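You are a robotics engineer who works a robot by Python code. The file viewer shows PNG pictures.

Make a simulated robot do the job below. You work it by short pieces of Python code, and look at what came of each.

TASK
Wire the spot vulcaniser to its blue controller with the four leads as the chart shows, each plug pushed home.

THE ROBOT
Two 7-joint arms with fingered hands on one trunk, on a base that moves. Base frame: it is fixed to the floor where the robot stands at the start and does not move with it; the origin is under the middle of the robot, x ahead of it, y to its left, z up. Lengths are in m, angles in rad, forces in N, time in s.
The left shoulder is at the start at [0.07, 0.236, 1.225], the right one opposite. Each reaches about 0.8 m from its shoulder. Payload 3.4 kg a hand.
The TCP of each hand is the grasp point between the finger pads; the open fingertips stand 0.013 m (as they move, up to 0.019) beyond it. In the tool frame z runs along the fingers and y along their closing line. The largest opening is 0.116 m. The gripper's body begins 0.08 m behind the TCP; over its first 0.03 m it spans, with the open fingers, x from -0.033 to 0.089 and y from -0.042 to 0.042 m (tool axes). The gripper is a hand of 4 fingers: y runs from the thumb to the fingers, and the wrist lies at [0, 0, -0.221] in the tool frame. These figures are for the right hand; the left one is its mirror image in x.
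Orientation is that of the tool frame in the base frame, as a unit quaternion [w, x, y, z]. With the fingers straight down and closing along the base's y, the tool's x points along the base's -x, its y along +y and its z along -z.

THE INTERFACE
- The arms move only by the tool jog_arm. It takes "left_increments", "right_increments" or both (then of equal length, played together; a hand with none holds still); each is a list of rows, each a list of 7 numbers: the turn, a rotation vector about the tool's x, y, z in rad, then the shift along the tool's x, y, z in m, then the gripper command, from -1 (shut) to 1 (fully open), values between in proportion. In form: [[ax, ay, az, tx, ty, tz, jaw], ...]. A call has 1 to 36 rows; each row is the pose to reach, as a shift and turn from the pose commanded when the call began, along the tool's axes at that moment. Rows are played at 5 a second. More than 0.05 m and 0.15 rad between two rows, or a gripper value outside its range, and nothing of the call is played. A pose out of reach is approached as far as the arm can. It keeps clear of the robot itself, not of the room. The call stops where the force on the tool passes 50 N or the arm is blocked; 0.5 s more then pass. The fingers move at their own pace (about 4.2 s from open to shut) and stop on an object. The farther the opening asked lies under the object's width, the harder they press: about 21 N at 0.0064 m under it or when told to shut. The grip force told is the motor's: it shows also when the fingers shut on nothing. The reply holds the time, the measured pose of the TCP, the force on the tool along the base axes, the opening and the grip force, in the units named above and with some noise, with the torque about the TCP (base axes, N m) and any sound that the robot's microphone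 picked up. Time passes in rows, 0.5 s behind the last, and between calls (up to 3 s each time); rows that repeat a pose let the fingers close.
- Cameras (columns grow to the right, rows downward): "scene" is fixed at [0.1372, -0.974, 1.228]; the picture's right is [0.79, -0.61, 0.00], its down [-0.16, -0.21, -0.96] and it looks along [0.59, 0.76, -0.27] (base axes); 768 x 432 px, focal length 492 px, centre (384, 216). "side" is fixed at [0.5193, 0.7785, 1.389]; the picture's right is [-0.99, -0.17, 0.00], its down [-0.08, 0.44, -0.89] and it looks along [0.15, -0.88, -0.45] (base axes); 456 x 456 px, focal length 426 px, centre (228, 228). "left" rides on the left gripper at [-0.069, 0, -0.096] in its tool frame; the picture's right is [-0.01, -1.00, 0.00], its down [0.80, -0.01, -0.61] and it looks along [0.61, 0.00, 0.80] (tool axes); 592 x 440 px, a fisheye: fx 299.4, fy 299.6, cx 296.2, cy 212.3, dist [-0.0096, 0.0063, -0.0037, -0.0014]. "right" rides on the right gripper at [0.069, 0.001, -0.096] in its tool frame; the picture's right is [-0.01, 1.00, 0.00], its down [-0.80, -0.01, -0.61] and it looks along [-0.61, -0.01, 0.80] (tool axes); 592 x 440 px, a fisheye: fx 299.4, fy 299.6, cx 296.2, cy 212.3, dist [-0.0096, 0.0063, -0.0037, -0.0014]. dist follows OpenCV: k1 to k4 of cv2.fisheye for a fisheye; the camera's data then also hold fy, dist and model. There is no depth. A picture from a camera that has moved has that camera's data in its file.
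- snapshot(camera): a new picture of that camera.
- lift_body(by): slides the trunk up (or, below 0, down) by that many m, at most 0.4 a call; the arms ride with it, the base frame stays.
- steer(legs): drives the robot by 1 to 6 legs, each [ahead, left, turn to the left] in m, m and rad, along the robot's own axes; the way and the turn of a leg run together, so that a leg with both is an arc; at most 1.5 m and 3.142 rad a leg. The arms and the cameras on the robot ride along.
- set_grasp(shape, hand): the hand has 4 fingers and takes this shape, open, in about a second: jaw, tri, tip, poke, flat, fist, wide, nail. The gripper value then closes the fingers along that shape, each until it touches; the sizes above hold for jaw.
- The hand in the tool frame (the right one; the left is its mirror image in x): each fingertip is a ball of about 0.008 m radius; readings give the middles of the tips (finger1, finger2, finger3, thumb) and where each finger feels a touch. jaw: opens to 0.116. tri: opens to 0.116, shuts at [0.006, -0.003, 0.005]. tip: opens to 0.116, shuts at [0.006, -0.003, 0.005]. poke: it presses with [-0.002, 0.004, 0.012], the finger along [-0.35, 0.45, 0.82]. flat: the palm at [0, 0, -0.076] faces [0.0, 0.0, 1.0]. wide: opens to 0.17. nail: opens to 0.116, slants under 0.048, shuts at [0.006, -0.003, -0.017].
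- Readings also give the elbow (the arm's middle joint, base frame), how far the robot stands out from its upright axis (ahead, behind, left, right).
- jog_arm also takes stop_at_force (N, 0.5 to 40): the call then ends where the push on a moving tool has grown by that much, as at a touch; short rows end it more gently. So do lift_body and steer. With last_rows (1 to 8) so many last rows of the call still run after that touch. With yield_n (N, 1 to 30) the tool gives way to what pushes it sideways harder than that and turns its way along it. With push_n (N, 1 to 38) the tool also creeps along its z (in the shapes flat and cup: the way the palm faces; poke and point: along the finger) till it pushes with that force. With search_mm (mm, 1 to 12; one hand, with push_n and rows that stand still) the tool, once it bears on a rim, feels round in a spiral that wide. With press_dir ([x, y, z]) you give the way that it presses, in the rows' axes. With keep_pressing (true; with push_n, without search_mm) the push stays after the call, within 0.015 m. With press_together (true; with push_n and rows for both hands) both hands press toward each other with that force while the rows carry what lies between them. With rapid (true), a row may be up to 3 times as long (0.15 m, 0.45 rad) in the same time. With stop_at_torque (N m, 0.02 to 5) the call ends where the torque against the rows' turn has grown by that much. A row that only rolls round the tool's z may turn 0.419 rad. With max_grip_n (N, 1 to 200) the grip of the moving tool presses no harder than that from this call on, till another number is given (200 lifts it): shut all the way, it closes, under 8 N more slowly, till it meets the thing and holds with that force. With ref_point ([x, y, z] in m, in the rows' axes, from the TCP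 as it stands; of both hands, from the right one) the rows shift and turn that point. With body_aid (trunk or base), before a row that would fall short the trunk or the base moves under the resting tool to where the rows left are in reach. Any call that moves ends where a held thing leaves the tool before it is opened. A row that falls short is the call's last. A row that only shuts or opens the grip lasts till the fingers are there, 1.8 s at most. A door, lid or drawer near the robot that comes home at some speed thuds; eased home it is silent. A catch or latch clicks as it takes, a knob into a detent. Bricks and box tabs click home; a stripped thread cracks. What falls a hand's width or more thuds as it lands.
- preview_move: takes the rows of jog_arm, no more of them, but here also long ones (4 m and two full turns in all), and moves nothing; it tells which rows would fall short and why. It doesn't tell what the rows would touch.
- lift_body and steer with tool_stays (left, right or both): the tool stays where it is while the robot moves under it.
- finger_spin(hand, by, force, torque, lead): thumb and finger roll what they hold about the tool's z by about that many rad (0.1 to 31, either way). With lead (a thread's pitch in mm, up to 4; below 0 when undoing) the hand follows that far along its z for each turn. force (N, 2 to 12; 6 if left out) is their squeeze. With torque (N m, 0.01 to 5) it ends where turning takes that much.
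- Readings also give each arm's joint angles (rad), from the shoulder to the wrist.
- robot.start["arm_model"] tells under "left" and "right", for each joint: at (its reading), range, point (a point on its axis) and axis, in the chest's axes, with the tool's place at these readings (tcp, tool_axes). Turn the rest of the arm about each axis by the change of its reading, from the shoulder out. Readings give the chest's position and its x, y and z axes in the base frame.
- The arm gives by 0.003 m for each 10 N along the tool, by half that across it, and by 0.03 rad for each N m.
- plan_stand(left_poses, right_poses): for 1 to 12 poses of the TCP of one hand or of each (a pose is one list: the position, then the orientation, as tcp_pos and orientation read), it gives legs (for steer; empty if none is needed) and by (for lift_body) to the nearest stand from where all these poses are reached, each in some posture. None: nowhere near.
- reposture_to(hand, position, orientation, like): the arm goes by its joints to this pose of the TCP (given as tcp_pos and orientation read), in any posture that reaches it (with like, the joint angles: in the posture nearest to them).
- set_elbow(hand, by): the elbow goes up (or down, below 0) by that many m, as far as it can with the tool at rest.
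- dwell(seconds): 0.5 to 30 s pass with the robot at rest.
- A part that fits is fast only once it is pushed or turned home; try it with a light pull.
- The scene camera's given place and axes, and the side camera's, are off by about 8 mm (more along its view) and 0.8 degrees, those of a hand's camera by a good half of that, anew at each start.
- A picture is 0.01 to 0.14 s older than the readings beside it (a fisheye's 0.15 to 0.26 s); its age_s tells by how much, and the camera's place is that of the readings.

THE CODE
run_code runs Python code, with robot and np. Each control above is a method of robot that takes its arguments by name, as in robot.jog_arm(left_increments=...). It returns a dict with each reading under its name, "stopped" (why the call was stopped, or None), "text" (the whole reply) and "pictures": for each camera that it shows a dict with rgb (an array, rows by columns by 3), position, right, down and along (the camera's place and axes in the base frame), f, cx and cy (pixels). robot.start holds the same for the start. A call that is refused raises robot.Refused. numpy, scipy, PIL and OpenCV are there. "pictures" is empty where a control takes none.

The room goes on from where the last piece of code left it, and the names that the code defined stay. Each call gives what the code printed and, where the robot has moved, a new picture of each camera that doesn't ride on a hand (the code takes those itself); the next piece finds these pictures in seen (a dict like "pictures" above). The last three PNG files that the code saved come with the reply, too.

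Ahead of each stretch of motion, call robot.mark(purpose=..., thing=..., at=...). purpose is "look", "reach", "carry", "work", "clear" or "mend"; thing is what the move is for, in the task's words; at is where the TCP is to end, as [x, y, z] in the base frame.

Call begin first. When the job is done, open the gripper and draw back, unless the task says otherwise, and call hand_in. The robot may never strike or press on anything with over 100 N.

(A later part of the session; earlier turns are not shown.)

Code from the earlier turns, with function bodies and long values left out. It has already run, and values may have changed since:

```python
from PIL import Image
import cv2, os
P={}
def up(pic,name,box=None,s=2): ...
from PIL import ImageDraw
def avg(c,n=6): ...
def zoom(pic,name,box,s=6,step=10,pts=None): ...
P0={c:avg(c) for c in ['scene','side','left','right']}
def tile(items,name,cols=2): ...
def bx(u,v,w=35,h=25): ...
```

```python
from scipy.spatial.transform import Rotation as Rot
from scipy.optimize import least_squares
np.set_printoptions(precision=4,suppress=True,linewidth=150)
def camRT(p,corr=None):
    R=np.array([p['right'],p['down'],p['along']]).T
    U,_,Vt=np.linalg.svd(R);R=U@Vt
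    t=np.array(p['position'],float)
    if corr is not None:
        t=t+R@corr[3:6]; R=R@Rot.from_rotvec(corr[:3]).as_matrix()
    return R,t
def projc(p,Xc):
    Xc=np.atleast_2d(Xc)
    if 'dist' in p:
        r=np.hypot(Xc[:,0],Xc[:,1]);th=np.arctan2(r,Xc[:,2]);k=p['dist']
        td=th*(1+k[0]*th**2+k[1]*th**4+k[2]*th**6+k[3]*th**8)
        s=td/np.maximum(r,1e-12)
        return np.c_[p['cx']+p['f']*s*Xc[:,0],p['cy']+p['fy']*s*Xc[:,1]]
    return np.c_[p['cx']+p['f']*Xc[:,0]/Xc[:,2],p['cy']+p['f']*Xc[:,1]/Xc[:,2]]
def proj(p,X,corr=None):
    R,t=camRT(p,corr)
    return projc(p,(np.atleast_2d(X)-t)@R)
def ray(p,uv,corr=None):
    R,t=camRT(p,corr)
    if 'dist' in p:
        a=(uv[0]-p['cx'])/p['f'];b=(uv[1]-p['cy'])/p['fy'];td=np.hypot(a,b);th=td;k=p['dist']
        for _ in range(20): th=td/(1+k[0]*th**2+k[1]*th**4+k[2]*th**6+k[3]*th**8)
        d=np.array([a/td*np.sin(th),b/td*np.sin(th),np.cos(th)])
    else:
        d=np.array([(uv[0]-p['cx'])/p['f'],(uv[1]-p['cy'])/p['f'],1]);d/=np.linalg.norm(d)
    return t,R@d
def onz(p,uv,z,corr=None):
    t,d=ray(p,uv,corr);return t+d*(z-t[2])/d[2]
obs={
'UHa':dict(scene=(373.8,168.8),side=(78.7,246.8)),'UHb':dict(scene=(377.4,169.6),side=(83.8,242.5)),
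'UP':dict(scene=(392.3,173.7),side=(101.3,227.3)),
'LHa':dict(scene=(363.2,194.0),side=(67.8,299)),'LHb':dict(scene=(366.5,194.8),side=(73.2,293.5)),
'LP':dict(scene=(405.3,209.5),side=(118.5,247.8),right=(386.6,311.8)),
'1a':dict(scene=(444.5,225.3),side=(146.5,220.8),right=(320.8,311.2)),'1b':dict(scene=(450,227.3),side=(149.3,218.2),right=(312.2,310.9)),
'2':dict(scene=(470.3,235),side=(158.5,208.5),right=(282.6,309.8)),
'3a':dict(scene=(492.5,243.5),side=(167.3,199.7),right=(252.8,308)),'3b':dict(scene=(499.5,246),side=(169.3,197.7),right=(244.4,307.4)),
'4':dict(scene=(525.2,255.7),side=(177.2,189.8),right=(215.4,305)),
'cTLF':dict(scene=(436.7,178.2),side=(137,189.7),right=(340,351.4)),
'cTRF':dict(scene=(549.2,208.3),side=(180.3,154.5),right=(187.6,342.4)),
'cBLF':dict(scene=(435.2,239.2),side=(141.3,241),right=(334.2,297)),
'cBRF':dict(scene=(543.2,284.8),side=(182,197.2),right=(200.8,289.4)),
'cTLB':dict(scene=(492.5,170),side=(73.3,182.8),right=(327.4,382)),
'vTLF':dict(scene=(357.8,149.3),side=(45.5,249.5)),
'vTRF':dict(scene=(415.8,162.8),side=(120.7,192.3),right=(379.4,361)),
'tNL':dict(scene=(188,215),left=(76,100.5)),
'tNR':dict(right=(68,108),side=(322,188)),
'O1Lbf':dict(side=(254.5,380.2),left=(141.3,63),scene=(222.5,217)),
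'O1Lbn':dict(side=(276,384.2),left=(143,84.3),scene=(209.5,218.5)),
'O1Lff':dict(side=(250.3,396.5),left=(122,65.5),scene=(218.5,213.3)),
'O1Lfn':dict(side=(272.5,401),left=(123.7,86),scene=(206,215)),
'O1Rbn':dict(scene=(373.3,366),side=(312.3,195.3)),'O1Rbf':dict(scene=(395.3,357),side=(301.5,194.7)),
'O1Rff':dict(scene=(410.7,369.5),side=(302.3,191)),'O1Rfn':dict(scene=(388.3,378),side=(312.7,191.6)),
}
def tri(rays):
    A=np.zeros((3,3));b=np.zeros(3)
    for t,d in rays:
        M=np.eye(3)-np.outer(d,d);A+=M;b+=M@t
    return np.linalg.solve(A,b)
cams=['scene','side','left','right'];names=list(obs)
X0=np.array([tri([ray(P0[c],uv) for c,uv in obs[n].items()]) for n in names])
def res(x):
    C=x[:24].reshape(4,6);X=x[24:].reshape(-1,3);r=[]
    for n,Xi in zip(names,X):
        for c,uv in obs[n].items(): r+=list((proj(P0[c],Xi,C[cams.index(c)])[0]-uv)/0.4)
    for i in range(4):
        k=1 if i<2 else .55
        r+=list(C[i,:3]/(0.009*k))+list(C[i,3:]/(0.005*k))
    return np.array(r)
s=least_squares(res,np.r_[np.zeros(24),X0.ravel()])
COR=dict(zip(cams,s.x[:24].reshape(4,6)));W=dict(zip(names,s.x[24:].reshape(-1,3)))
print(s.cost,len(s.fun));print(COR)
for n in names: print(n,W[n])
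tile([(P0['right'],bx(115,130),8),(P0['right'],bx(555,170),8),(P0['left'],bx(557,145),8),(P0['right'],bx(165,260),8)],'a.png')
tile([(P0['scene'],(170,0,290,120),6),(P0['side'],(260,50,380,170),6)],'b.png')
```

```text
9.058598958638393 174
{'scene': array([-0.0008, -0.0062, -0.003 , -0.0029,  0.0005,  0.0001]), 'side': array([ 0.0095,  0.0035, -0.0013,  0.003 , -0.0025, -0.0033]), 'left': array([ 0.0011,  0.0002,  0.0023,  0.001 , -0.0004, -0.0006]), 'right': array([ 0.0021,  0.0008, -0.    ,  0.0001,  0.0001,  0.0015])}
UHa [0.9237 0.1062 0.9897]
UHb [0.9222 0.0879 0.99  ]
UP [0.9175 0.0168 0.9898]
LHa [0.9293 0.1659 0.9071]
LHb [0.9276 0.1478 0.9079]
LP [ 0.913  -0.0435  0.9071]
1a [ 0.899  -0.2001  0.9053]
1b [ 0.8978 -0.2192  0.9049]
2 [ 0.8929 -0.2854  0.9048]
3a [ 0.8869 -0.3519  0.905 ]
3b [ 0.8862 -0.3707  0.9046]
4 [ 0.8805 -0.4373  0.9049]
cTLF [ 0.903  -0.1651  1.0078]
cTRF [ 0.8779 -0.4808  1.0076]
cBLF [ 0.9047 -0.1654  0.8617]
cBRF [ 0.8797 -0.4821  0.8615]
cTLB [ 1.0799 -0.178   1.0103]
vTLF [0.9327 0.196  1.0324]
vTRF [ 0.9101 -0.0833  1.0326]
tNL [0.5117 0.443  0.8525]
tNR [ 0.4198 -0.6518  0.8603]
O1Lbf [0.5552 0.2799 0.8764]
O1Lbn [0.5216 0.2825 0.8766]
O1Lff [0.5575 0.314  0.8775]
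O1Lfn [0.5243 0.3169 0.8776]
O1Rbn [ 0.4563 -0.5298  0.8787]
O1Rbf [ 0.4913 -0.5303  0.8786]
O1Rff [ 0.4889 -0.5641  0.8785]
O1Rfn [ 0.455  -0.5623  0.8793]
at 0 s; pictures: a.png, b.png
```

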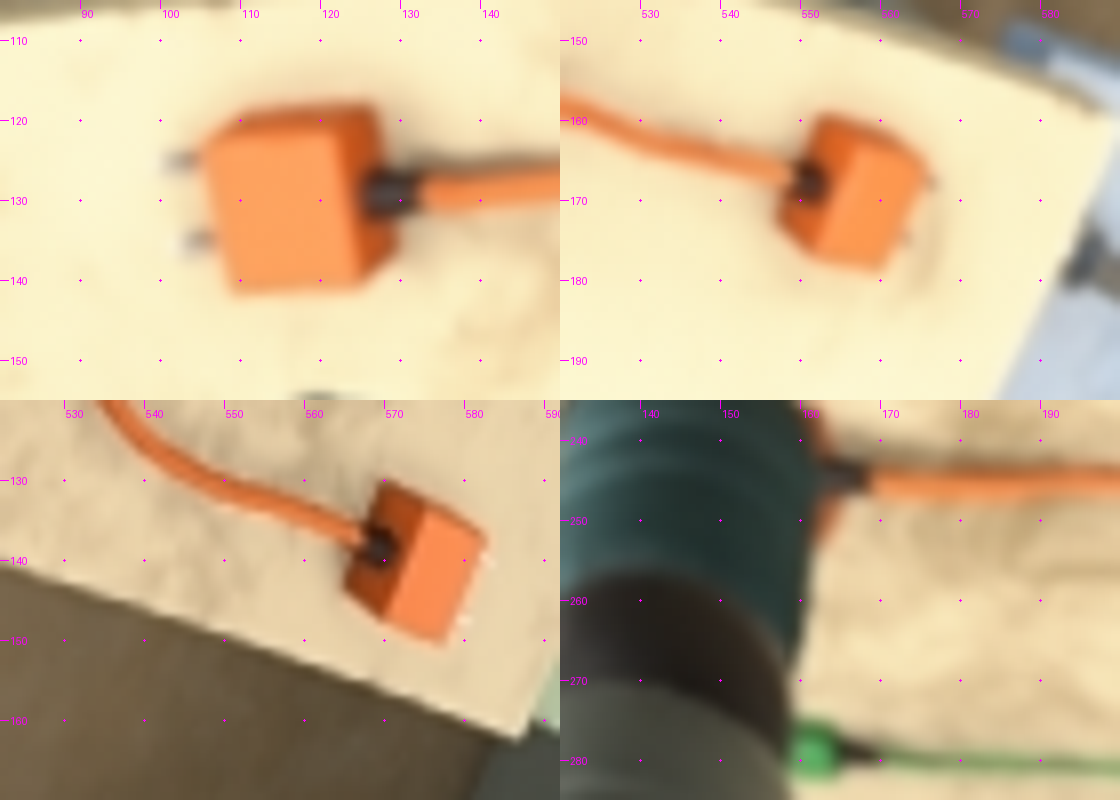

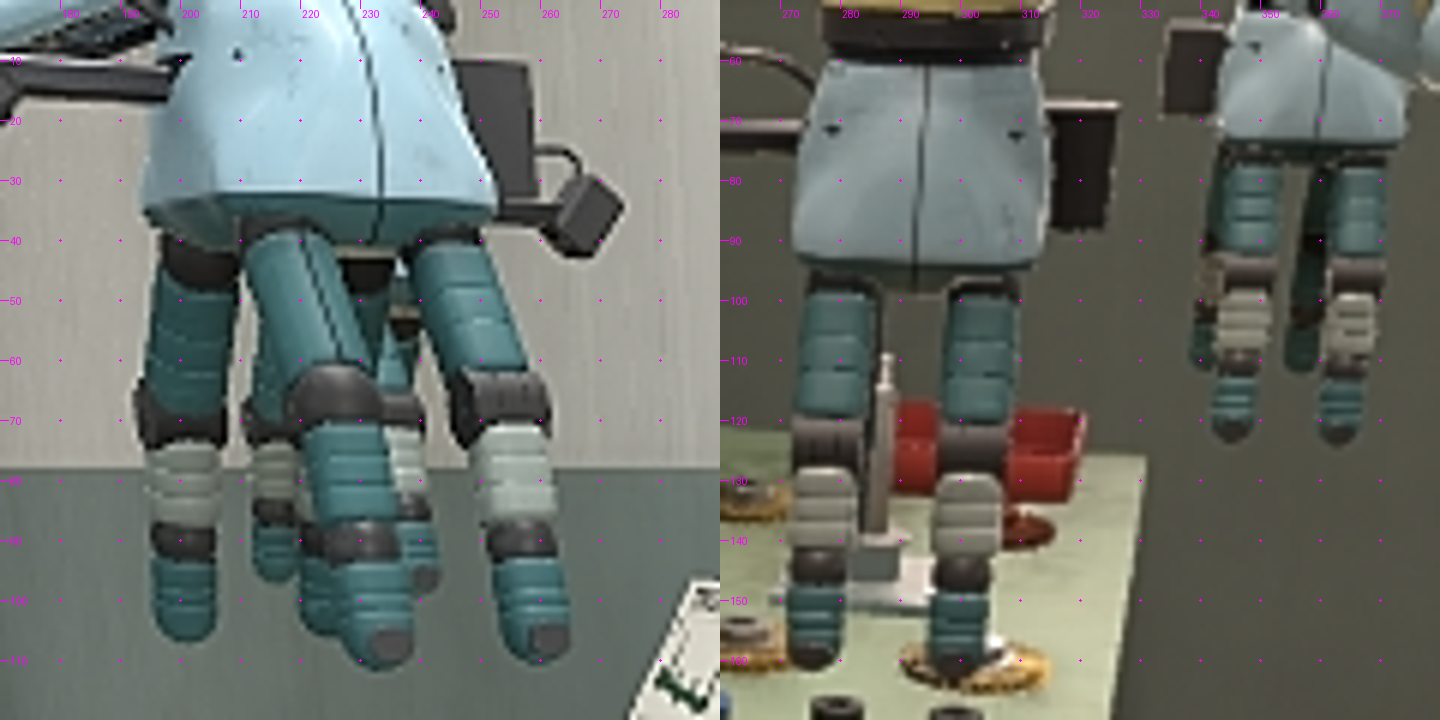

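```python
obs['O1Rbn'].update(right=(121.7,121),left=(570,147.7));obs['O1Rbf'].update(right=(125,141),left=(575.3,133))
obs['O1Rff'].update(right=(108.8,142),left=(583,137.2));obs['O1Rfn'].update(right=(105,122.8),left=(577.3,150.8))
obs['O1Lbn'].update(right=(557,162.7));obs['O1Lbf'].update(right=(551.5,177.3));obs['O1Lff'].update(right=(560.3,179.2));obs['O1Lfn'].update(right=(566,165.7))
obs['tNL'].update(right=(589,159.5));obs['tNR'].update(left=(587,162.5))
def res2(x):
    r=list(res(x[:-1]));X=dict(zip(names,x[24:-1].reshape(-1,3)));zt=x[-1]
    for n in ['tNL','tNR','cBLF','cBRF']: r.append((X[n][2]-zt)/0.0015)
    for g in [['1a','1b','2','3a','3b','4'],['LHa','LHb','LP'],['UHa','UHb','UP'],['cTLF','cTRF','cTLB'],[n for n in names if n[0]=='O']]:
        z=np.array([X[n][2] for n in g]);r+=list((z-z.mean())/0.0004)
    return np.array(r)
s=least_squares(res2,np.r_[s.x,0.858],loss='soft_l1')
COR=dict(zip(cams,s.x[:24].reshape(4,6)));W=dict(zip(names,s.x[24:-1].reshape(-1,3)));ZT=s.x[-1]
print(s.cost,ZT);print(COR)
for n in names: print(n,W[n])
from scipy.ndimage import map_coordinates, gaussian_filter
from scipy.spatial import ConvexHull
def colmap(p,kind):
    a=np.array(p['rgb'],float);r,g,b=a[...,0],a[...,1],a[...,2];t=r+g+b+20
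    return (r-g)/t if kind=='O' else (g-np.maximum(r,b))/t
def contour(p,kind,uv,thr,rad=40):
    m=colmap(p,kind);S=4
    u0,v0=max(0,int(uv[0]-rad)),max(0,int(uv[1]-rad))
    m=cv2.resize(m[v0:int(uv[1]+rad),u0:int(uv[0]+rad)],None,fx=S,fy=S,interpolation=cv2.INTER_LINEAR)
    k=(m>thr).astype(np.uint8)
    n,l=cv2.connectedComponents(k);i=l[int((uv[1]-v0)*S),int((uv[0]-u0)*S)]
    c=max(cv2.findContours((l==i).astype(np.uint8),cv2.RETR_EXTERNAL,cv2.CHAIN_APPROX_NONE)[0],key=len)[:,0]
    return (c+.5)/S+[u0,v0]
for c,k,uv in [('scene','G',(515,360)),('scene','G',(512,367)),('scene','G',(540,360)),('scene','O',(392,368)),('scene','O',(380,378)),('scene','O',(420,368)),('side','G',(197,351)),('side','G',(220,351)),('side','O',(262,390)),('side','O',(240,390))]:
    print(c,k,uv,colmap(P0[c],k)[uv[1],uv[0]])
for n,c,pts in [('G1R','scene',[(521.5,375.5),(501.5,363.5)]),('O1R','scene',[(388.3,392.8),(373.3,379)])]:
    print(n,[onz(P0[c],q,ZT,COR[c]) for q in pts])
for h in (.011,.012,.013,.014): print(h,[onz(P0['scene'],q,ZT+h,COR['scene']) for q in [(522,367),(502,356),(509,352.5),(529,363.7)]])
```

```text
25.242355978737383 0.8499293970922245
{'scene': array([-0.0076, -0.0079,  0.0074, -0.0028,  0.0021, -0.0006]), 'side': array([ 0.0046,  0.0068, -0.01  ,  0.0017, -0.0002, -0.0007]), 'left': array([-0.0006,  0.0098,  0.0046,  0.0003,  0.0019, -0.0026]), 'right': array([ 0.0145,  0.0017,  0.0017,  0.    , -0.0002,  0.0057])}
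UHa [0.9224 0.106  0.9796]
UHb [0.9209 0.0876 0.9797]
UP [0.9161 0.0166 0.9796]
LHa [0.9271 0.166  0.897 ]
LHb [0.9256 0.1476 0.8971]
LP [ 0.9107 -0.0433  0.8969]
1a [ 0.8971 -0.1998  0.8942]
1b [ 0.8957 -0.2189  0.8941]
2 [ 0.8908 -0.2852  0.8941]
3a [ 0.8849 -0.3517  0.8941]
3b [ 0.8841 -0.3706  0.894 ]
4 [ 0.8785 -0.4372  0.894 ]
cTLF [ 0.9019 -0.1651  0.9972]
cTRF [ 0.8769 -0.481   0.9971]
cBLF [ 0.9023 -0.165   0.8508]
cBRF [ 0.8775 -0.482   0.8502]
cTLB [ 1.0793 -0.1782  0.9973]
vTLF [0.9318 0.1956 1.0224]
vTRF [ 0.9092 -0.0834  1.0223]
tNL [0.508  0.4424 0.8483]
tNR [ 0.4179 -0.6564  0.8501]
O1Lbf [0.5523 0.2804 0.8716]
O1Lbn [0.5183 0.2826 0.8715]
O1Lff [0.5545 0.3146 0.872 ]
O1Lfn [0.5211 0.3173 0.872 ]
O1Rbn [ 0.454  -0.5275  0.8716]
O1Rbf [ 0.4888 -0.5292  0.8717]
O1Rff [ 0.4861 -0.5635  0.8719]
O1Rfn [ 0.4522 -0.5608  0.872 ]
scene G (515, 360) 0.22408963585434175
scene G (512, 367) 0.23430962343096234
scene G (540, 360) -0.02204724409448819
scene O (392, 368) 0.24476987447698745
scene O (380, 378) 0.2808641975308642
scene O (420, 368) 0.023622047244094488
side G (197, 351) 0.21727019498607242
side G (220, 351) -0.05246422893481717
side O (262, 390) 0.2826086956521739
side O (240, 390) 0.05583756345177665
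G1R [array([ 0.6117, -0.6373,  0.8499]), array([ 0.6132, -0.6033,  0.8499])]
O1R [array([ 0.4536, -0.559 ,  0.8499]), array([ 0.456 , -0.5244,  0.8499])]
0.011 [array([ 0.6136, -0.6357,  0.8609]), array([ 0.6138, -0.6028,  0.8609]), array([ 0.6282, -0.603 ,  0.8609]), array([ 0.627 , -0.6366,  0.8609])]
0.012 [array([ 0.6123, -0.6366,  0.8619]), array([ 0.6125, -0.6038,  0.8619]), array([ 0.6268, -0.604 ,  0.8619]), array([ 0.6257, -0.6375,  0.8619])]
0.013 [array([ 0.611 , -0.6376,  0.8629]), array([ 0.6112, -0.6048,  0.8629]), array([ 0.6255, -0.605 ,  0.8629]), array([ 0.6243, -0.6385,  0.8629])]
0.014 [array([ 0.6097, -0.6385,  0.8639]), array([ 0.6099, -0.6058,  0.8639]), array([ 0.6241, -0.606 ,  0.8639]), array([ 0.623 , -0.6394,  0.8639])]
at 0 s; pictures: none, as the robot has not moved
```

```python
YAW=-0.079
N=np.array([np.cos(YAW),np.sin(YAW),0]);Lf=np.array([-np.sin(YAW),np.cos(YAW),0]);Z=np.array([0,0,1.])
PL={}
for n,c,uv,h in [('O1L','side',(263.3,390.5),.022),('G1L','side',(197.6,351.3),.012),('O2L','side',(107.3,369.3),.022),('G2L','side',(54.5,349),.012),
                 ('O1R','scene',(392,367.5),.022),('G1R','scene',(515.5,359.7),.012),('O2R','scene',(518.5,311),.022),('G2R','scene',(580.7,303.6),.012)]:
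    PL[n]=onz(P0[c],uv,ZT+h,COR[c])-Z*h/2;print(n,PL[n],PL[n]@N,PL[n]@Lf)
SK={'UH':(W['UHa']+W['UHb'])/2,'LH':(W['LHa']+W['LHb'])/2,'UP':W['UP'],'LP':W['LP'],'1':(W['1a']+W['1b'])/2,'2':W['2'],'3':(W['3a']+W['3b'])/2,'4':W['4']}
for n in SK: print(n,SK[n],SK[n]@N,SK[n]@Lf)
def toolR(hand,yaw,tilt):
    a=np.array([np.cos(yaw),np.sin(yaw),0]);z=np.sin(tilt)*a-np.cos(tilt)*Z;c=-np.cos(tilt)*a-np.sin(tilt)*Z
    x=c if hand=='right' else -c
    return np.c_[x,np.cross(z,x),z]
def q2R(q): return Rot.from_quat([q[1],q[2],q[3],q[0]]).as_matrix()
def R2q(R): q=Rot.from_matrix(R).as_quat();return [q[3],q[0],q[1],q[2]]
def pose(p,R): return [float(v) for v in list(p)+R2q(R)]
TILT=np.radians(32)
lp=[pose(PL[n],toolR('left',YAW+np.pi/2,TILT)) for n in PL if n[-1]=='L']+[pose(SK[n]-N*.015,toolR('left',YAW,TILT)) for n in ['UH','LH','UP','LP']]
rp=[pose(PL[n],toolR('right',YAW-np.pi/2,TILT)) for n in PL if n[-1]=='R']+[pose(SK[n]-N*.015,toolR('right',YAW,TILT)) for n in '1234']
print(robot.plan_stand(left_poses=lp,right_poses=rp))
AM=robot.start['arm_model']
def fk(hand,q,chest=(np.zeros(3),np.eye(3))):
    m=AM[hand];R=np.eye(3);t=np.zeros(3);pts=[]
    for i in range(7):
        p=np.array(m['point'][i]);Ri=Rot.from_rotvec(np.array(m['axis'][i])*(q[i]-m['at'][i])).as_matrix()
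        pts.append(R@p+t)
        t=R@(p-Ri@p)+t;R=R@Ri
    cp,cR=chest
    return cp+cR@(R@np.array(m['tcp'])+t),cR@R@np.array(m['tool_axes']).T,cp+np.array(pts)@cR.T
def ik(hand,p,R,chest,q0,w=0.01):
    rg=np.array(AM[hand]['range'])
    def f(q):
        a,B,_=fk(hand,q,chest);return np.r_[(a-p)*5,Rot.from_matrix(B.T@R).as_rotvec(),w*(q-q0)]
    s=least_squares(f,np.clip(q0,rg[:,0]+.051,rg[:,1]-.051),bounds=(rg[:,0]+.05,rg[:,1]-.05),max_nfev=60)
    return s.x,np.linalg.norm(s.fun[:6])
ch=(np.array(robot.start['chest position']),np.array(robot.start['chest axes']).T)
for h in ['left','right']: print(fk(h,robot.start[h+'_joint angles'],ch))
```

```text
O1L [0.5365 0.2994 0.8609] 0.5111629414599632 0.3408042444543036
G1L [0.6584 0.2234 0.8559] 0.6387349787549598 0.27463360288743344
O2L [0.7907 0.3005 0.8609] 0.7645071323521921 0.3619607596818461
G2L [0.9066 0.2625 0.8559] 0.8830538113379988 0.33325301988588246
O1R [ 0.4702 -0.5456  0.8609] 0.5117454445943956 -0.5067618638861662
G1R [ 0.6195 -0.6207  0.8559] 0.6665170705373371 -0.5698443260571108
O2R [ 0.7199 -0.5467  0.8609] 0.7608291519275708 -0.488140514250016
G2R [ 0.8376 -0.5813  0.8559] 0.8809051296818954 -0.5133698888574088
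UH [0.9216 0.0968 0.9797] 0.9111326685795165 0.1692389218193883
LH [0.9263 0.1568 0.897 ] 0.9110781944438239 0.22940554899182455
UP [0.9161 0.0166 0.9796] 0.9119606716349035 0.08888065021259144
LP [ 0.9107 -0.0433  0.8969] 0.9113043863603664 0.028697904610797326
1 [ 0.8964 -0.2093  0.8942] 0.9101537980942327 -0.13793101385085507
2 [ 0.8908 -0.2852  0.8941] 0.9105487627736774 -0.21402490440322638
3 [ 0.8845 -0.3611  0.894 ] 0.9102533121953706 -0.2902195196959602
4 [ 0.8785 -0.4372  0.894 ] 0.9102348836805825 -0.3664847382545903
{'stopped': None, 'text': 'legs: [[0.45, -0.075, 0.0]]\nby: 0.1', 'legs': [[0.45, -0.075, 0.0]], 'by': 0.1, 'pictures': {}}
(array([0.5276, 0.0577, 1.1944]), array([[-1.    ,  0.0007,  0.0026],
       [ 0.0007,  1.    ,  0.0001],
       [-0.0026,  0.0001, -1.    ]]), array([[0.0703, 0.1687, 1.2248],
       [0.0703, 0.2356, 1.2248],
       [0.1444, 0.2533, 1.2554],
       [0.3228, 0.2668, 1.3292],
       [0.4017, 0.2128, 1.3625],
       [0.527 , 0.0578, 1.4158],
       [0.5272, 0.0577, 1.3608]]))
(array([ 0.3963, -0.2506,  1.1923]), array([[-1.    ,  0.0011,  0.0029],
       [ 0.0011,  1.    ,  0.0014],
       [-0.0029,  0.0014, -1.    ]]), array([[ 0.0703, -0.1697,  1.2248],
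       [ 0.0703, -0.2366,  1.2248],
       [ 0.0806, -0.2889,  1.2871],
       [ 0.1314, -0.4013,  1.4363],
       [ 0.2247, -0.3625,  1.4438],
       [ 0.3957, -0.2509,  1.4137],
       [ 0.3959, -0.2509,  1.3587]]))
at 0 s; pictures: scene, side
```

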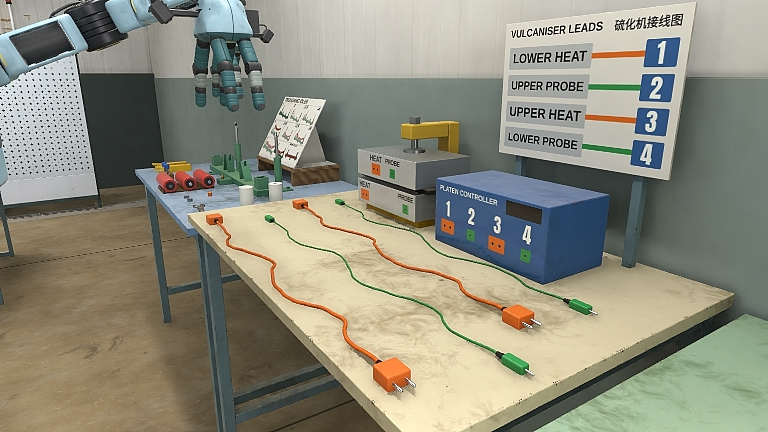

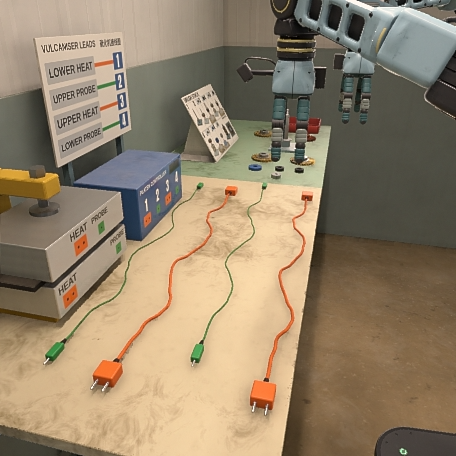

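```python
import time
def fkfast(hand,q):
    m=AM[hand];R=np.eye(3);t=np.zeros(3);pts=[];ax=[]
    for i in range(7):
        p=np.array(m['point'][i]);a=np.array(m['axis'][i]);a=a/np.linalg.norm(a);th=q[i]-m['at'][i]
        K=np.array([[0,-a[2],a[1]],[a[2],0,-a[0]],[-a[1],a[0],0]]);Ri=np.eye(3)+np.sin(th)*K+(1-np.cos(th))*K@K
        pts.append(R@p+t);ax.append(R@a);t=R@(p-Ri@p)+t;R=R@Ri
    return R@np.array(m['tcp'])+t,R@np.array(m['tool_axes']).T,np.array(pts),np.array(ax)
def ikn(hand,p,R,chest,q0,it=60):
    cp,cR=chest;p=cR.T@(p-cp);R=cR.T@R;q=np.array(q0,float);rg=np.array(AM[hand]['range']);mid=rg.mean(1);hw=(rg[:,1]-rg[:,0])/2
    for k in range(it):
        a,B,pts,ax=fkfast(hand,q);e=np.r_[(p-a)*3,Rot.from_matrix(R@B.T).as_rotvec()]
        J=np.r_[3*np.cross(ax,a-pts).T,ax.T];Jp=J.T@np.linalg.inv(J@J.T+0.002*np.eye(6))
        dq=Jp@e+(np.eye(7)-np.linalg.pinv(J)@J)@(-((q-mid)/hw)**3*0.4)*(k<it-8)
        dq*=min(1,0.4/np.abs(dq).max());q=np.clip(q+dq,rg[:,0],rg[:,1])
    return q,np.linalg.norm(e),cp+cR@pts[3],np.min(np.minimum(q-rg[:,0],rg[:,1]-q))
def chestat(x,y,h,z): return (np.array([x+.0036,y-.0014,z]),Rot.from_rotvec([0,0,h]).as_matrix())
rng=np.random.default_rng(0)
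t0=time.time()
chx=chestat(.38,-.11,YAW,1.28)
for hand,n in [('left','LP'),('right','3')]:
    rg=np.array(AM[hand]['range']);S=[]
    for k in range(25):
        q,e,el,mg=ikn(hand,SK[n]-N*.02,toolR(hand,YAW,TILT),chx,rng.uniform(rg[:,0],rg[:,1]),100)
        if e<.005 and not any(np.abs(q-s_).max()<.3 for s_ in S): S.append(q);print(hand,q,el,mg)
print(time.time()-t0)
for z in (.2,.25,.3,.35): print(z,onz(P0['left'],(306,188),z),onz(P0['left'],(306,112),z))
```

```text
left [-0.0247 -0.276  -0.2184  1.8547  2.7815  1.3273  1.6987] [0.4846 0.0373 1.0181] 0.08082942802958737
left [ 1.7048  0.3913 -2.3774  1.854  -2.4096  0.8893 -2.7617] [0.7355 0.1848 1.295 ] 0.18824379075321485
left [ 0.6257  0.5855 -1.1272  1.854   0.3117 -1.3527 -0.4544] [0.6309 0.2365 1.0912] 0.654467291830511
left [ 0.5723  0.5631 -1.0651  1.8546 -2.8593  1.3661  2.6424] [0.6229 0.2324 1.0822] 0.0030256922966671596
right [ 0.3033  0.7544 -0.726   1.944  -2.7843  1.2374  2.4052] [ 0.5019 -0.5308  1.0847] 0.07805441317180106
right [ 0.4477  0.8485 -0.9111  1.944   0.4125 -1.1905 -0.612 ] [ 0.518  -0.5489  1.1103] 0.5692395596807021
1.1872661113739014
0.2 [-0.1007  0.0107  0.2   ] [0.2415 0.0196 0.2   ]
0.25 [-0.0685  0.0129  0.25  ] [0.258  0.0214 0.25  ]
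0.3 [-0.0363  0.015   0.3   ] [0.2744 0.0231 0.3   ]
0.35 [-0.0041  0.0172  0.35  ] [0.2909 0.0249 0.35  ]
at 0 s; pictures: none, as the robot has not moved
```

```python
QN=np.array([0.55,0.7,-1.0,1.85,0.35,-1.25,-0.5])
T=np.radians
tasks=[('left','G2L','UP',T(10)),('right','G2R','2',T(28)),('left','O2L','LH',T(30)),('right','O2R','1',T(30)),('left','G1L','LP',T(30)),('right','G1R','4',T(30)),('left','O1L','UH',T(30)),('right','O1R','3',T(30))]
def evalstand(chx,pr=False):
    out=[]
    for hand,a,b,tl in tasks:
        sg=1 if hand=='left' else -1
        q,e,el,mg=ikn(hand,SK[b]-N*.02,toolR(hand,YAW,tl),chx,QN,40)
        qm,_,_,_=ikn(hand,(SK[b]-N*.1+PL[a])/2,toolR(hand,YAW+sg*np.pi/4,tl),chx,q,20)
        q2,e2,el2,mg2=ikn(hand,PL[a]+Z*.008,toolR(hand,YAW+sg*np.pi/2,tl),chx,qm,40)
        out+=[mg if e<.003 else -e,mg2 if e2<.003 else -e2]
        if pr: print(b,q,el);print(a,q2,el2)
    return np.array(out)
for x in (.34,.38,.42):
    for z in (1.225,1.30,1.38):
        print(x,z,np.round(evalstand(chestat(x,-.11,YAW,z)),2))
evalstand(chestat(.38,-.11,YAW,1.3),True)
```

```text
0.34 1.225 [ 0.49  0.54  0.64  0.43  0.67  0.37  0.59  0.32  0.63  0.17  0.65  0.39  0.54 -0.2   0.64 -0.2 ]
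0.34 1.3 [0.57 0.66 0.76 0.54 0.82 0.49 0.71 0.42 0.75 0.32 0.81 0.58 0.62 0.13 0.8  0.13]
0.34 1.38 [0.67 0.53 0.83 0.52 1.07 0.61 0.63 0.53 0.79 0.44 1.05 0.76 0.78 0.43 1.01 0.43]
0.38 1.225 [ 0.48  0.55  0.55  0.41  0.5   0.38  0.52  0.32  0.57  0.05  0.48  0.28  0.37 -0.33  0.47 -0.31]
0.38 1.3 [0.56 0.66 0.71 0.51 0.66 0.49 0.64 0.42 0.68 0.27 0.65 0.47 0.45 0.08 0.63 0.09]
0.38 1.38 [0.65 0.8  0.9  0.67 0.9  0.61 0.7  0.53 0.84 0.45 0.89 0.75 0.62 0.39 0.88 0.4 ]
0.42 1.225 [ 0.47  0.56  0.4   0.4   0.34  0.37  0.46  0.33  0.42 -0.08  0.33  0.18  0.21 -0.41  0.32 -0.37]
0.42 1.3 [0.55 0.68 0.56 0.51 0.51 0.51 0.57 0.44 0.58 0.18 0.5  0.39 0.3  0.06 0.49 0.08]
0.42 1.38 [0.63 0.8  0.8  0.63 0.75 0.62 0.75 0.55 0.82 0.45 0.75 0.67 0.47 0.37 0.73 0.38]
UP [ 1.1384  0.7539 -1.3535  1.7513  1.1067 -1.4463 -0.5923] [0.6826 0.2699 1.2145]
G2L [ 0.7896  0.9131 -1.0916  1.2784  1.0108 -1.3422  0.3523] [0.6269 0.3085 1.1777]
2 [ 0.6084  0.6306 -1.1057  1.8026  0.3969 -1.2953 -0.5137] [ 0.5658 -0.5029  1.1148]
G2R [ 0.7469  0.8209 -1.0866  1.2904  0.6511 -1.4925  0.4894] [ 0.5659 -0.5453  1.1597]
LH [ 0.4268  1.0914 -0.8944  1.8564  0.6343 -0.9426 -0.744 ] [0.564  0.345  1.1746]
O2L [ 0.4812  1.1662 -1.0642  1.8181  0.6425 -1.5166  0.7448] [0.5608 0.3545 1.1906]
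1 [ 0.6377  0.4044 -1.171   1.6939  0.2684 -1.3689 -0.4341] [ 0.5897 -0.4474  1.0974]
O2R [ 0.5103  1.1105 -1.1081  1.8619  0.6231 -1.5877  0.8135] [ 0.4948 -0.5905  1.1811]
LP [ 0.6002  0.5579 -1.1145  1.7898  0.3182 -1.3242 -0.4838] [0.6277 0.2302 1.1048]
G1L [ 0.2245  1.2024 -1.1308  2.2401  0.4529 -1.684   1.1298] [0.5276 0.3614 1.183 ]
4 [ 0.4365  1.0358 -0.914   1.8675  0.5791 -0.9882 -0.7021] [ 0.497  -0.5808  1.1643]
G1R [ 0.1291  1.4984 -0.9778  2.0386  0.6179 -1.2683  0.9083] [ 0.4316 -0.623   1.2598]
UH [ 0.6803  1.0717 -0.9946  2.0584  0.7004 -1.2197 -0.6167] [0.5946 0.3389 1.1918]
O1L [-0.0939  1.6203 -1.265   2.4305  0.1977 -1.3487  1.4313] [0.4978 0.3927 1.2853]
3 [ 0.5002  0.8434 -0.9928  1.8787  0.442  -1.1529 -0.5947] [ 0.5262 -0.5476  1.1332]
O1R [-0.0935  1.6374 -1.265   2.4214  0.2019 -1.3217  1.4297] [ 0.4176 -0.6255  1.2909]
at 0 s; pictures: none, as the robot has not moved
```

```python
ST={}
def upd(r,pr=True,hands=('left','right')):
    ST.update({k:v for k,v in r.items() if k!='pictures'})
    if pr:
        print('t',r.get('clock'),'stopped:',r['stopped'])
        skip=('clock','chest axes','stands out','trunk travel')
        for l in r['text'].split('\n'):
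            if l.startswith(skip) or 'elbow' in l[:12] or '_shape' in l[:12]: continue
            if any(l.startswith(h+'_') for h in ('left','right') if h not in hands): continue
            print('  ',l)
    return r
upd(robot.start,False)
BASE=np.array([.36,-.11,0]);RB=Rot.from_rotvec([0,0,YAW]).as_matrix()
hovL=PL['G2L']-N*.05+Lf*.02+Z*.13;hovR=PL['G2R']-N*.05+Z*.13
RL=toolR('left',YAW+np.pi/2,T(10));RR=toolR('right',YAW-np.pi/2,T(28))
robot.mark(purpose='reach',thing='the far green probe lead',at=hovL.tolist())
upd(robot.lift_body(by=0.125),False)
for hand,p,R in [('left',hovL,RL),('right',hovR,RR)]:
    q,e,el,mg=ikn(hand,p,R,chestat(.36,-.11,YAW,1.35),QN)
    p0=RB.T@(p-BASE);print(q,e,p0)
    robot.mark(purpose='reach',thing='the far green probe lead',at=p0.tolist())
    upd(robot.reposture_to(hand=hand,position=p0.tolist(),orientation=[float(v) for v in R2q(RB.T@R)],like=q.tolist()),hands=[hand])
```

```text
[ 0.8429  1.1555 -1.0922  1.5616  1.1312 -1.4378  0.392 ] 5.780594552598412e-16 [0.4655 0.4345 0.9859]
t 6.3 stopped: None
   left_tcp_pos: [0.4664, 0.4344, 0.9852]
   left_orientation: [-0.063, 0.705, 0.704, 0.06]
   left_force: [0.2, -0.1, 0.7]
   left_torque: [0.02, 0.0, -0.04]
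   left_finger_gap: 0.1163
   left_finger_force: 0.0
   left_fingertips: [[-0.0181, 0.0659, 0.0054], [0.0189, 0.066, 0.0046], [0.0192, -0.0661, 0.0048], [-0.0188, -0.0656, 0.0052]]
   left_joint angles: [0.826, 1.15, -1.063, 1.562, 1.126, -1.45, 0.386]
   robot x, y, heading: [-0.001, 0.0016, -0.004]
   chest position: [0.0028, 0.001, 1.3507]
[ 0.9164  1.0585 -1.2539  1.6323  0.8357 -1.6057  0.6051] 8.392356818131617e-16 [ 0.4633 -0.4321  0.9859]
t 10.4 stopped: None
   right_tcp_pos: [0.4631, -0.4334, 0.9852]
   right_orientation: [0.172, 0.685, 0.687, -0.171]
   right_force: [-0.6, -0.1, -0.6]
   right_torque: [0.03, 0.0, -0.02]
   right_finger_gap: 0.1159
   right_finger_force: 0.1
   right_fingertips: [[0.0187, 0.0657, 0.0049], [-0.0191, 0.0665, 0.0048], [-0.0187, -0.066, 0.0056], [0.0193, -0.0657, 0.0045]]
   right_joint angles: [0.878, 1.061, -1.201, 1.646, 0.815, -1.62, 0.595]
   robot x, y, heading: [-0.001, 0.0016, -0.004]
   chest position: [0.0032, 0.0005, 1.3506]
at 10 s; pictures: scene, side
```

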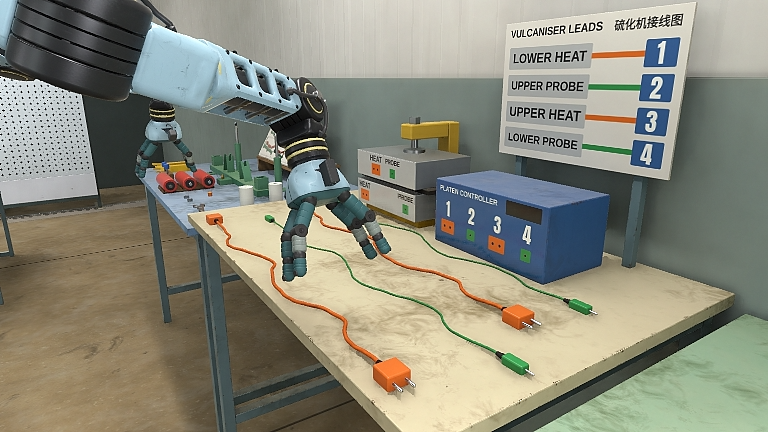

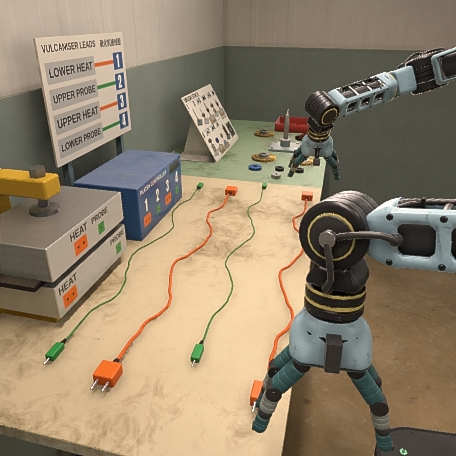

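```python
P1={c:avg(c,4) for c in cams};ST1=dict(ST)
upd(robot.set_grasp(shape='tri',hand='left'),hands=['left'])
upd(robot.set_grasp(shape='tip',hand='right'),hands=['right'])
for i in range(3): print(robot.snapshot(camera='right')['pictures']['right']['position'])
P2={c:avg(c,4) for c in cams}
up(P2['left'],'l.png');up(P2['right'],'r.png')
tile([(P1['scene'],(270,170,400,290),6),(P1['side'],(240,300,400,456),5)],'b.png')
```

```text
t 11.3 stopped: None
   left_tcp_pos: [0.4662, 0.4341, 0.9852]
   left_orientation: [-0.064, 0.705, 0.704, 0.06]
   left_force: [0.2, -0.4, 0.1]
   left_torque: [-0.01, -0.01, 0.01]
   left_finger_gap: 0.1163
   left_finger_force: 0.0
   left_fingertips: [[-0.0181, 0.0659, 0.0054], [0.0189, 0.066, 0.0046], [0.0192, -0.0661, 0.0048], [-0.0188, -0.0656, 0.0052]]
   left_joint angles: [0.822, 1.154, -1.059, 1.566, 1.122, -1.45, 0.387]
   robot x, y, heading: [-0.001, 0.0016, -0.004]
   chest position: [0.0032, 0.0005, 1.3506]
t 12.2 stopped: None
   right_tcp_pos: [0.4631, -0.4335, 0.9852]
   right_orientation: [0.172, 0.685, 0.687, -0.171]
   right_force: [0.2, -0.4, -0.4]
   right_torque: [-0.01, -0.01, -0.03]
   right_finger_gap: 0.1159
   right_finger_force: 0.1
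   right_fingertips: [[0.0187, 0.0657, 0.0049], [-0.0191, 0.0665, 0.0048], [-0.0187, -0.066, 0.0056], [0.0193, -0.0657, 0.0045]]
   right_joint angles: [0.878, 1.061, -1.201, 1.646, 0.815, -1.62, 0.595]
   robot x, y, heading: [-0.001, 0.0016, -0.004]
   chest position: [0.0033, 0.0005, 1.3506]
[ 0.4628 -0.3258  1.0372]
[ 0.4628 -0.3258  1.0372]
[ 0.4628 -0.3258  1.0372]
at 12 s; pictures: scene, side, l.png, r.png, b.png
```

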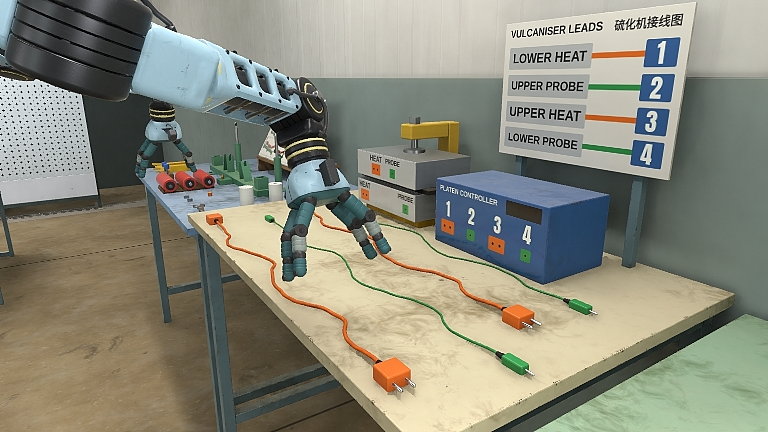

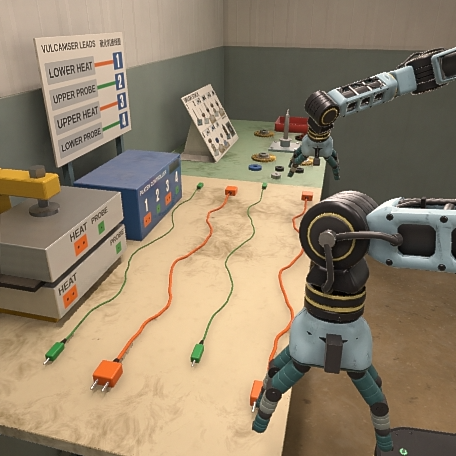

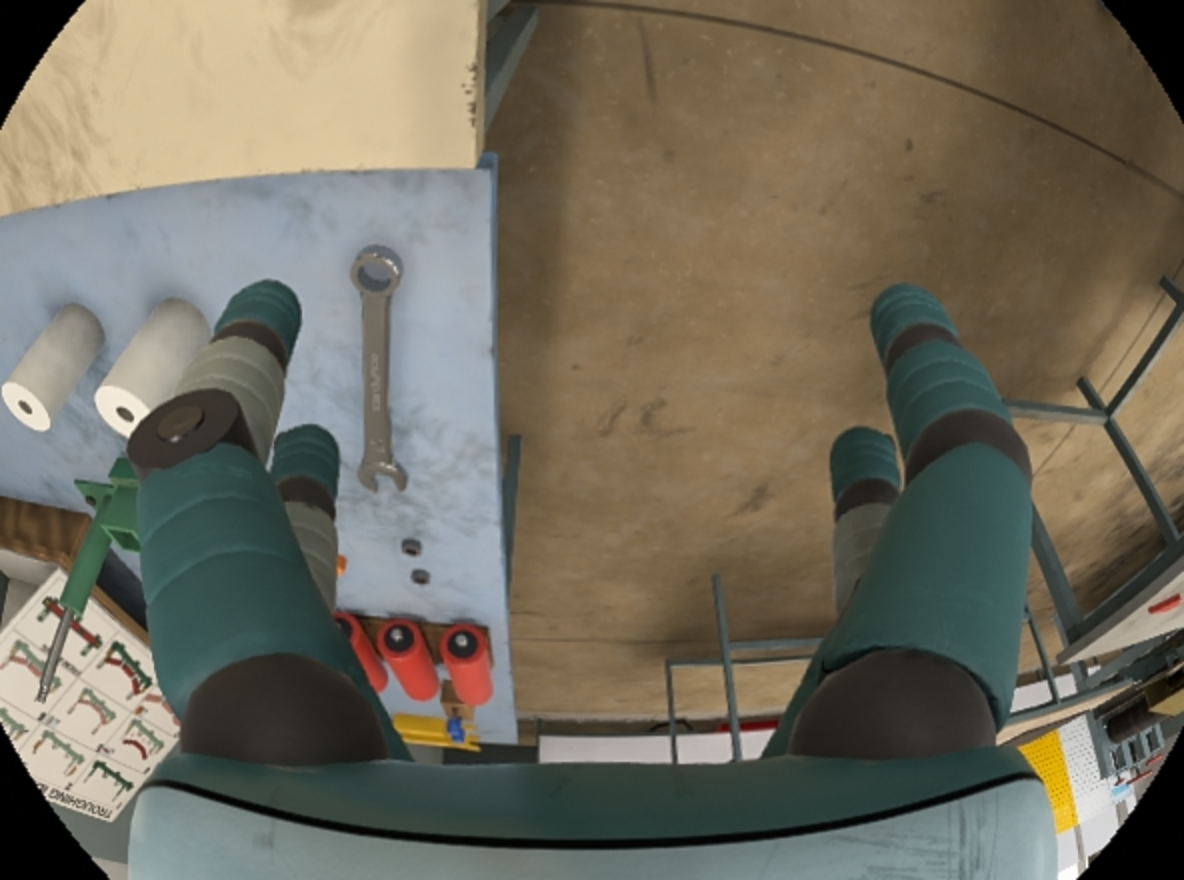

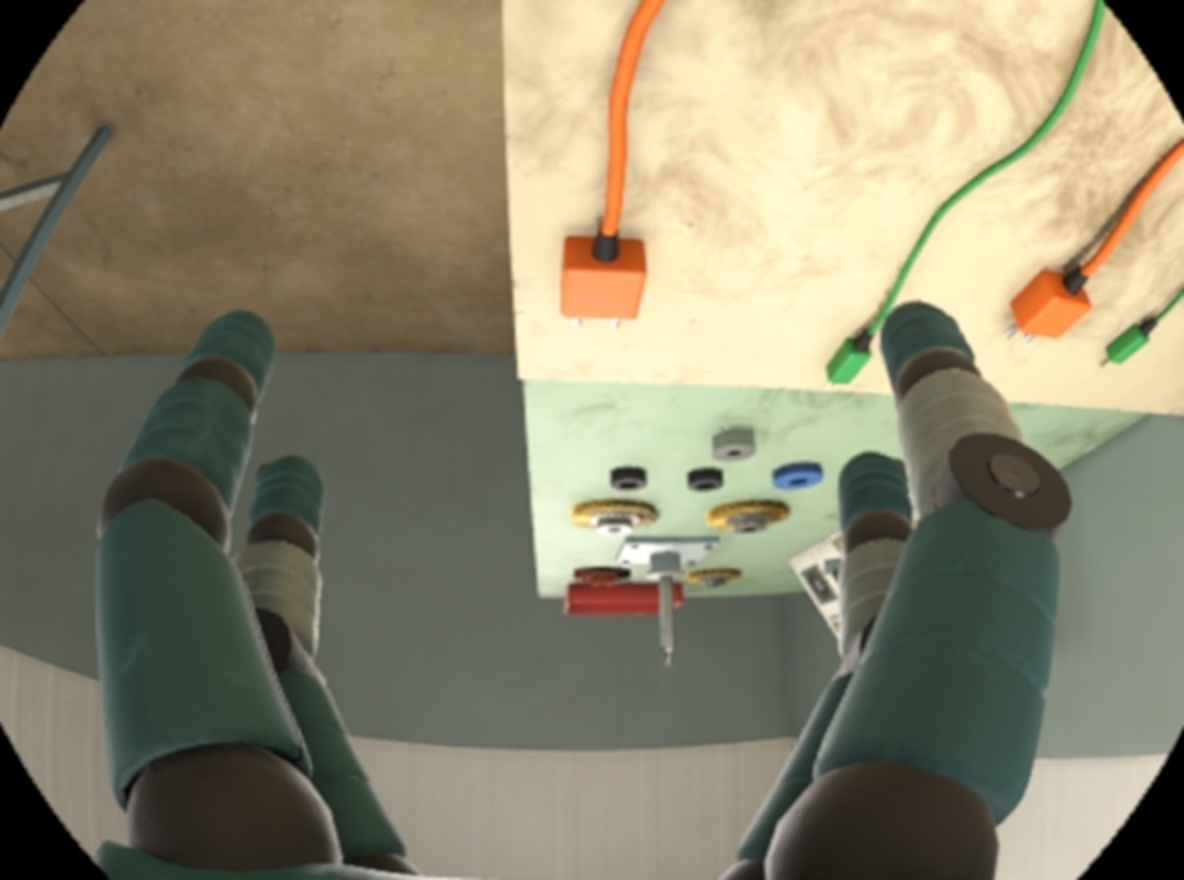

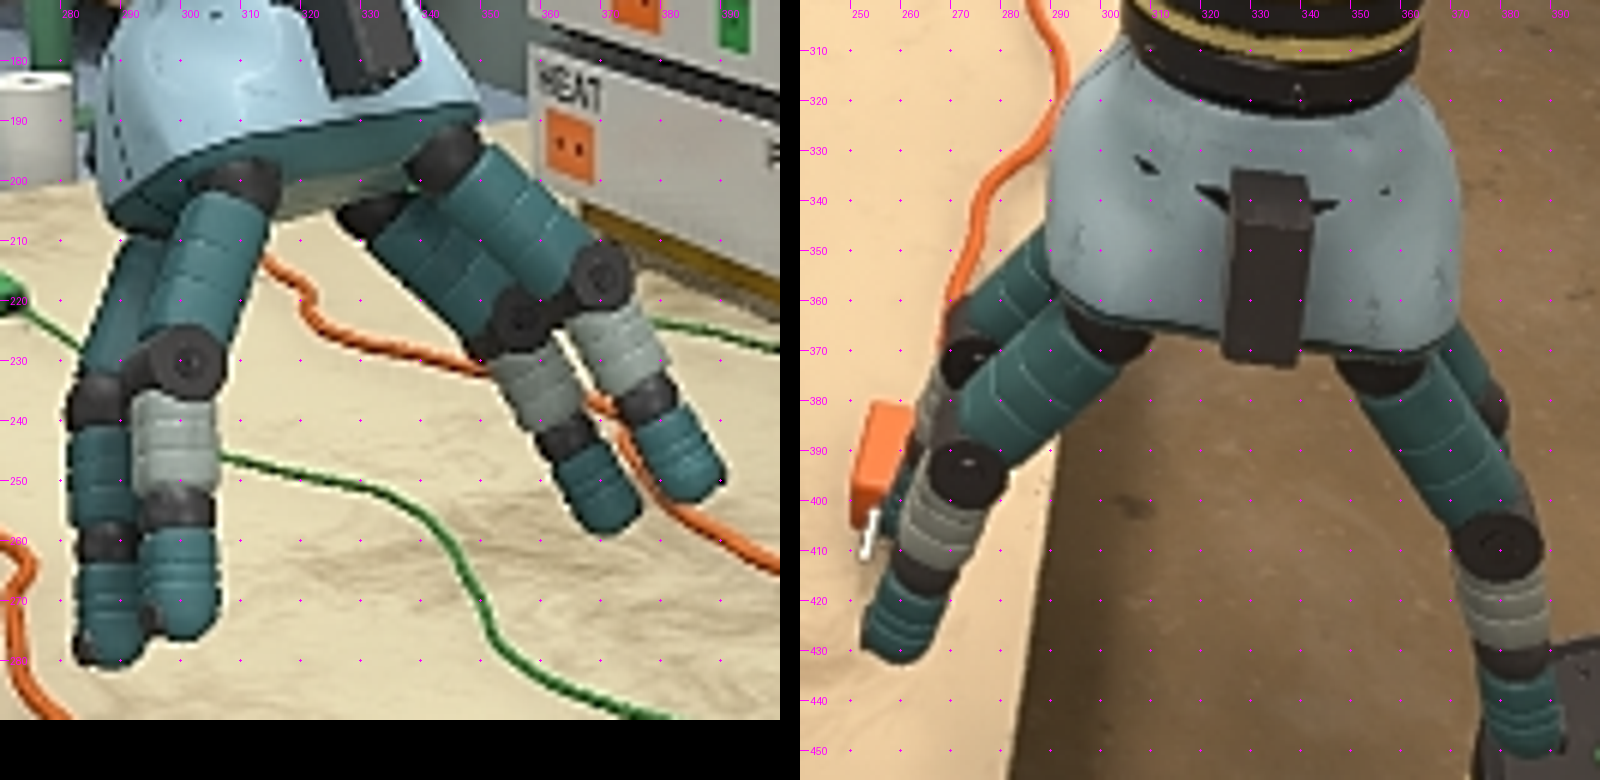

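```python
robot.mark(purpose='reach',thing='the far green probe lead',at=hovL.tolist())
upd(robot.steer(legs=[[0.364,-0.096,YAW]]))
P3={c:avg(c,4) for c in cams};ST3=dict(ST)
up(P3['left'],'l.png');up(P3['right'],'r.png')
```

```text
t 15.3 stopped: None
   left_tcp_pos: [0.8586, 0.2871, 0.9854]
   left_orientation: [-0.061, 0.732, 0.676, 0.062]
   left_force: [0.5, -0.1, 0.2]
   left_torque: [0.0, 0.01, 0.02]
   left_finger_gap: 0.1163
   left_finger_force: 0.0
   left_fingertips: [[-0.0181, 0.0659, 0.0054], [0.0189, 0.066, 0.0046], [0.0192, -0.0661, 0.0048], [-0.0188, -0.0656, 0.0052]]
   left_joint angles: [0.822, 1.152, -1.059, 1.566, 1.122, -1.45, 0.387]
   right_tcp_pos: [0.7882, -0.5765, 0.9857]
   right_orientation: [0.165, 0.711, 0.66, -0.178]
   right_force: [-0.1, 0.4, -0.7]
   right_torque: [-0.02, -0.01, -0.02]
   right_finger_gap: 0.1159
   right_finger_force: 0.0
   right_fingertips: [[0.0187, 0.0657, 0.0049], [-0.0191, 0.0665, 0.0048], [-0.0187, -0.066, 0.0056], [0.0193, -0.0657, 0.0045]]
   right_joint angles: [0.878, 1.061, -1.201, 1.646, 0.815, -1.621, 0.595]
   robot x, y, heading: [0.3534, -0.1105, -0.081]
   chest position: [0.3629, -0.1097, 1.3502]
at 15 s; pictures: scene, side, l.png, r.png
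```

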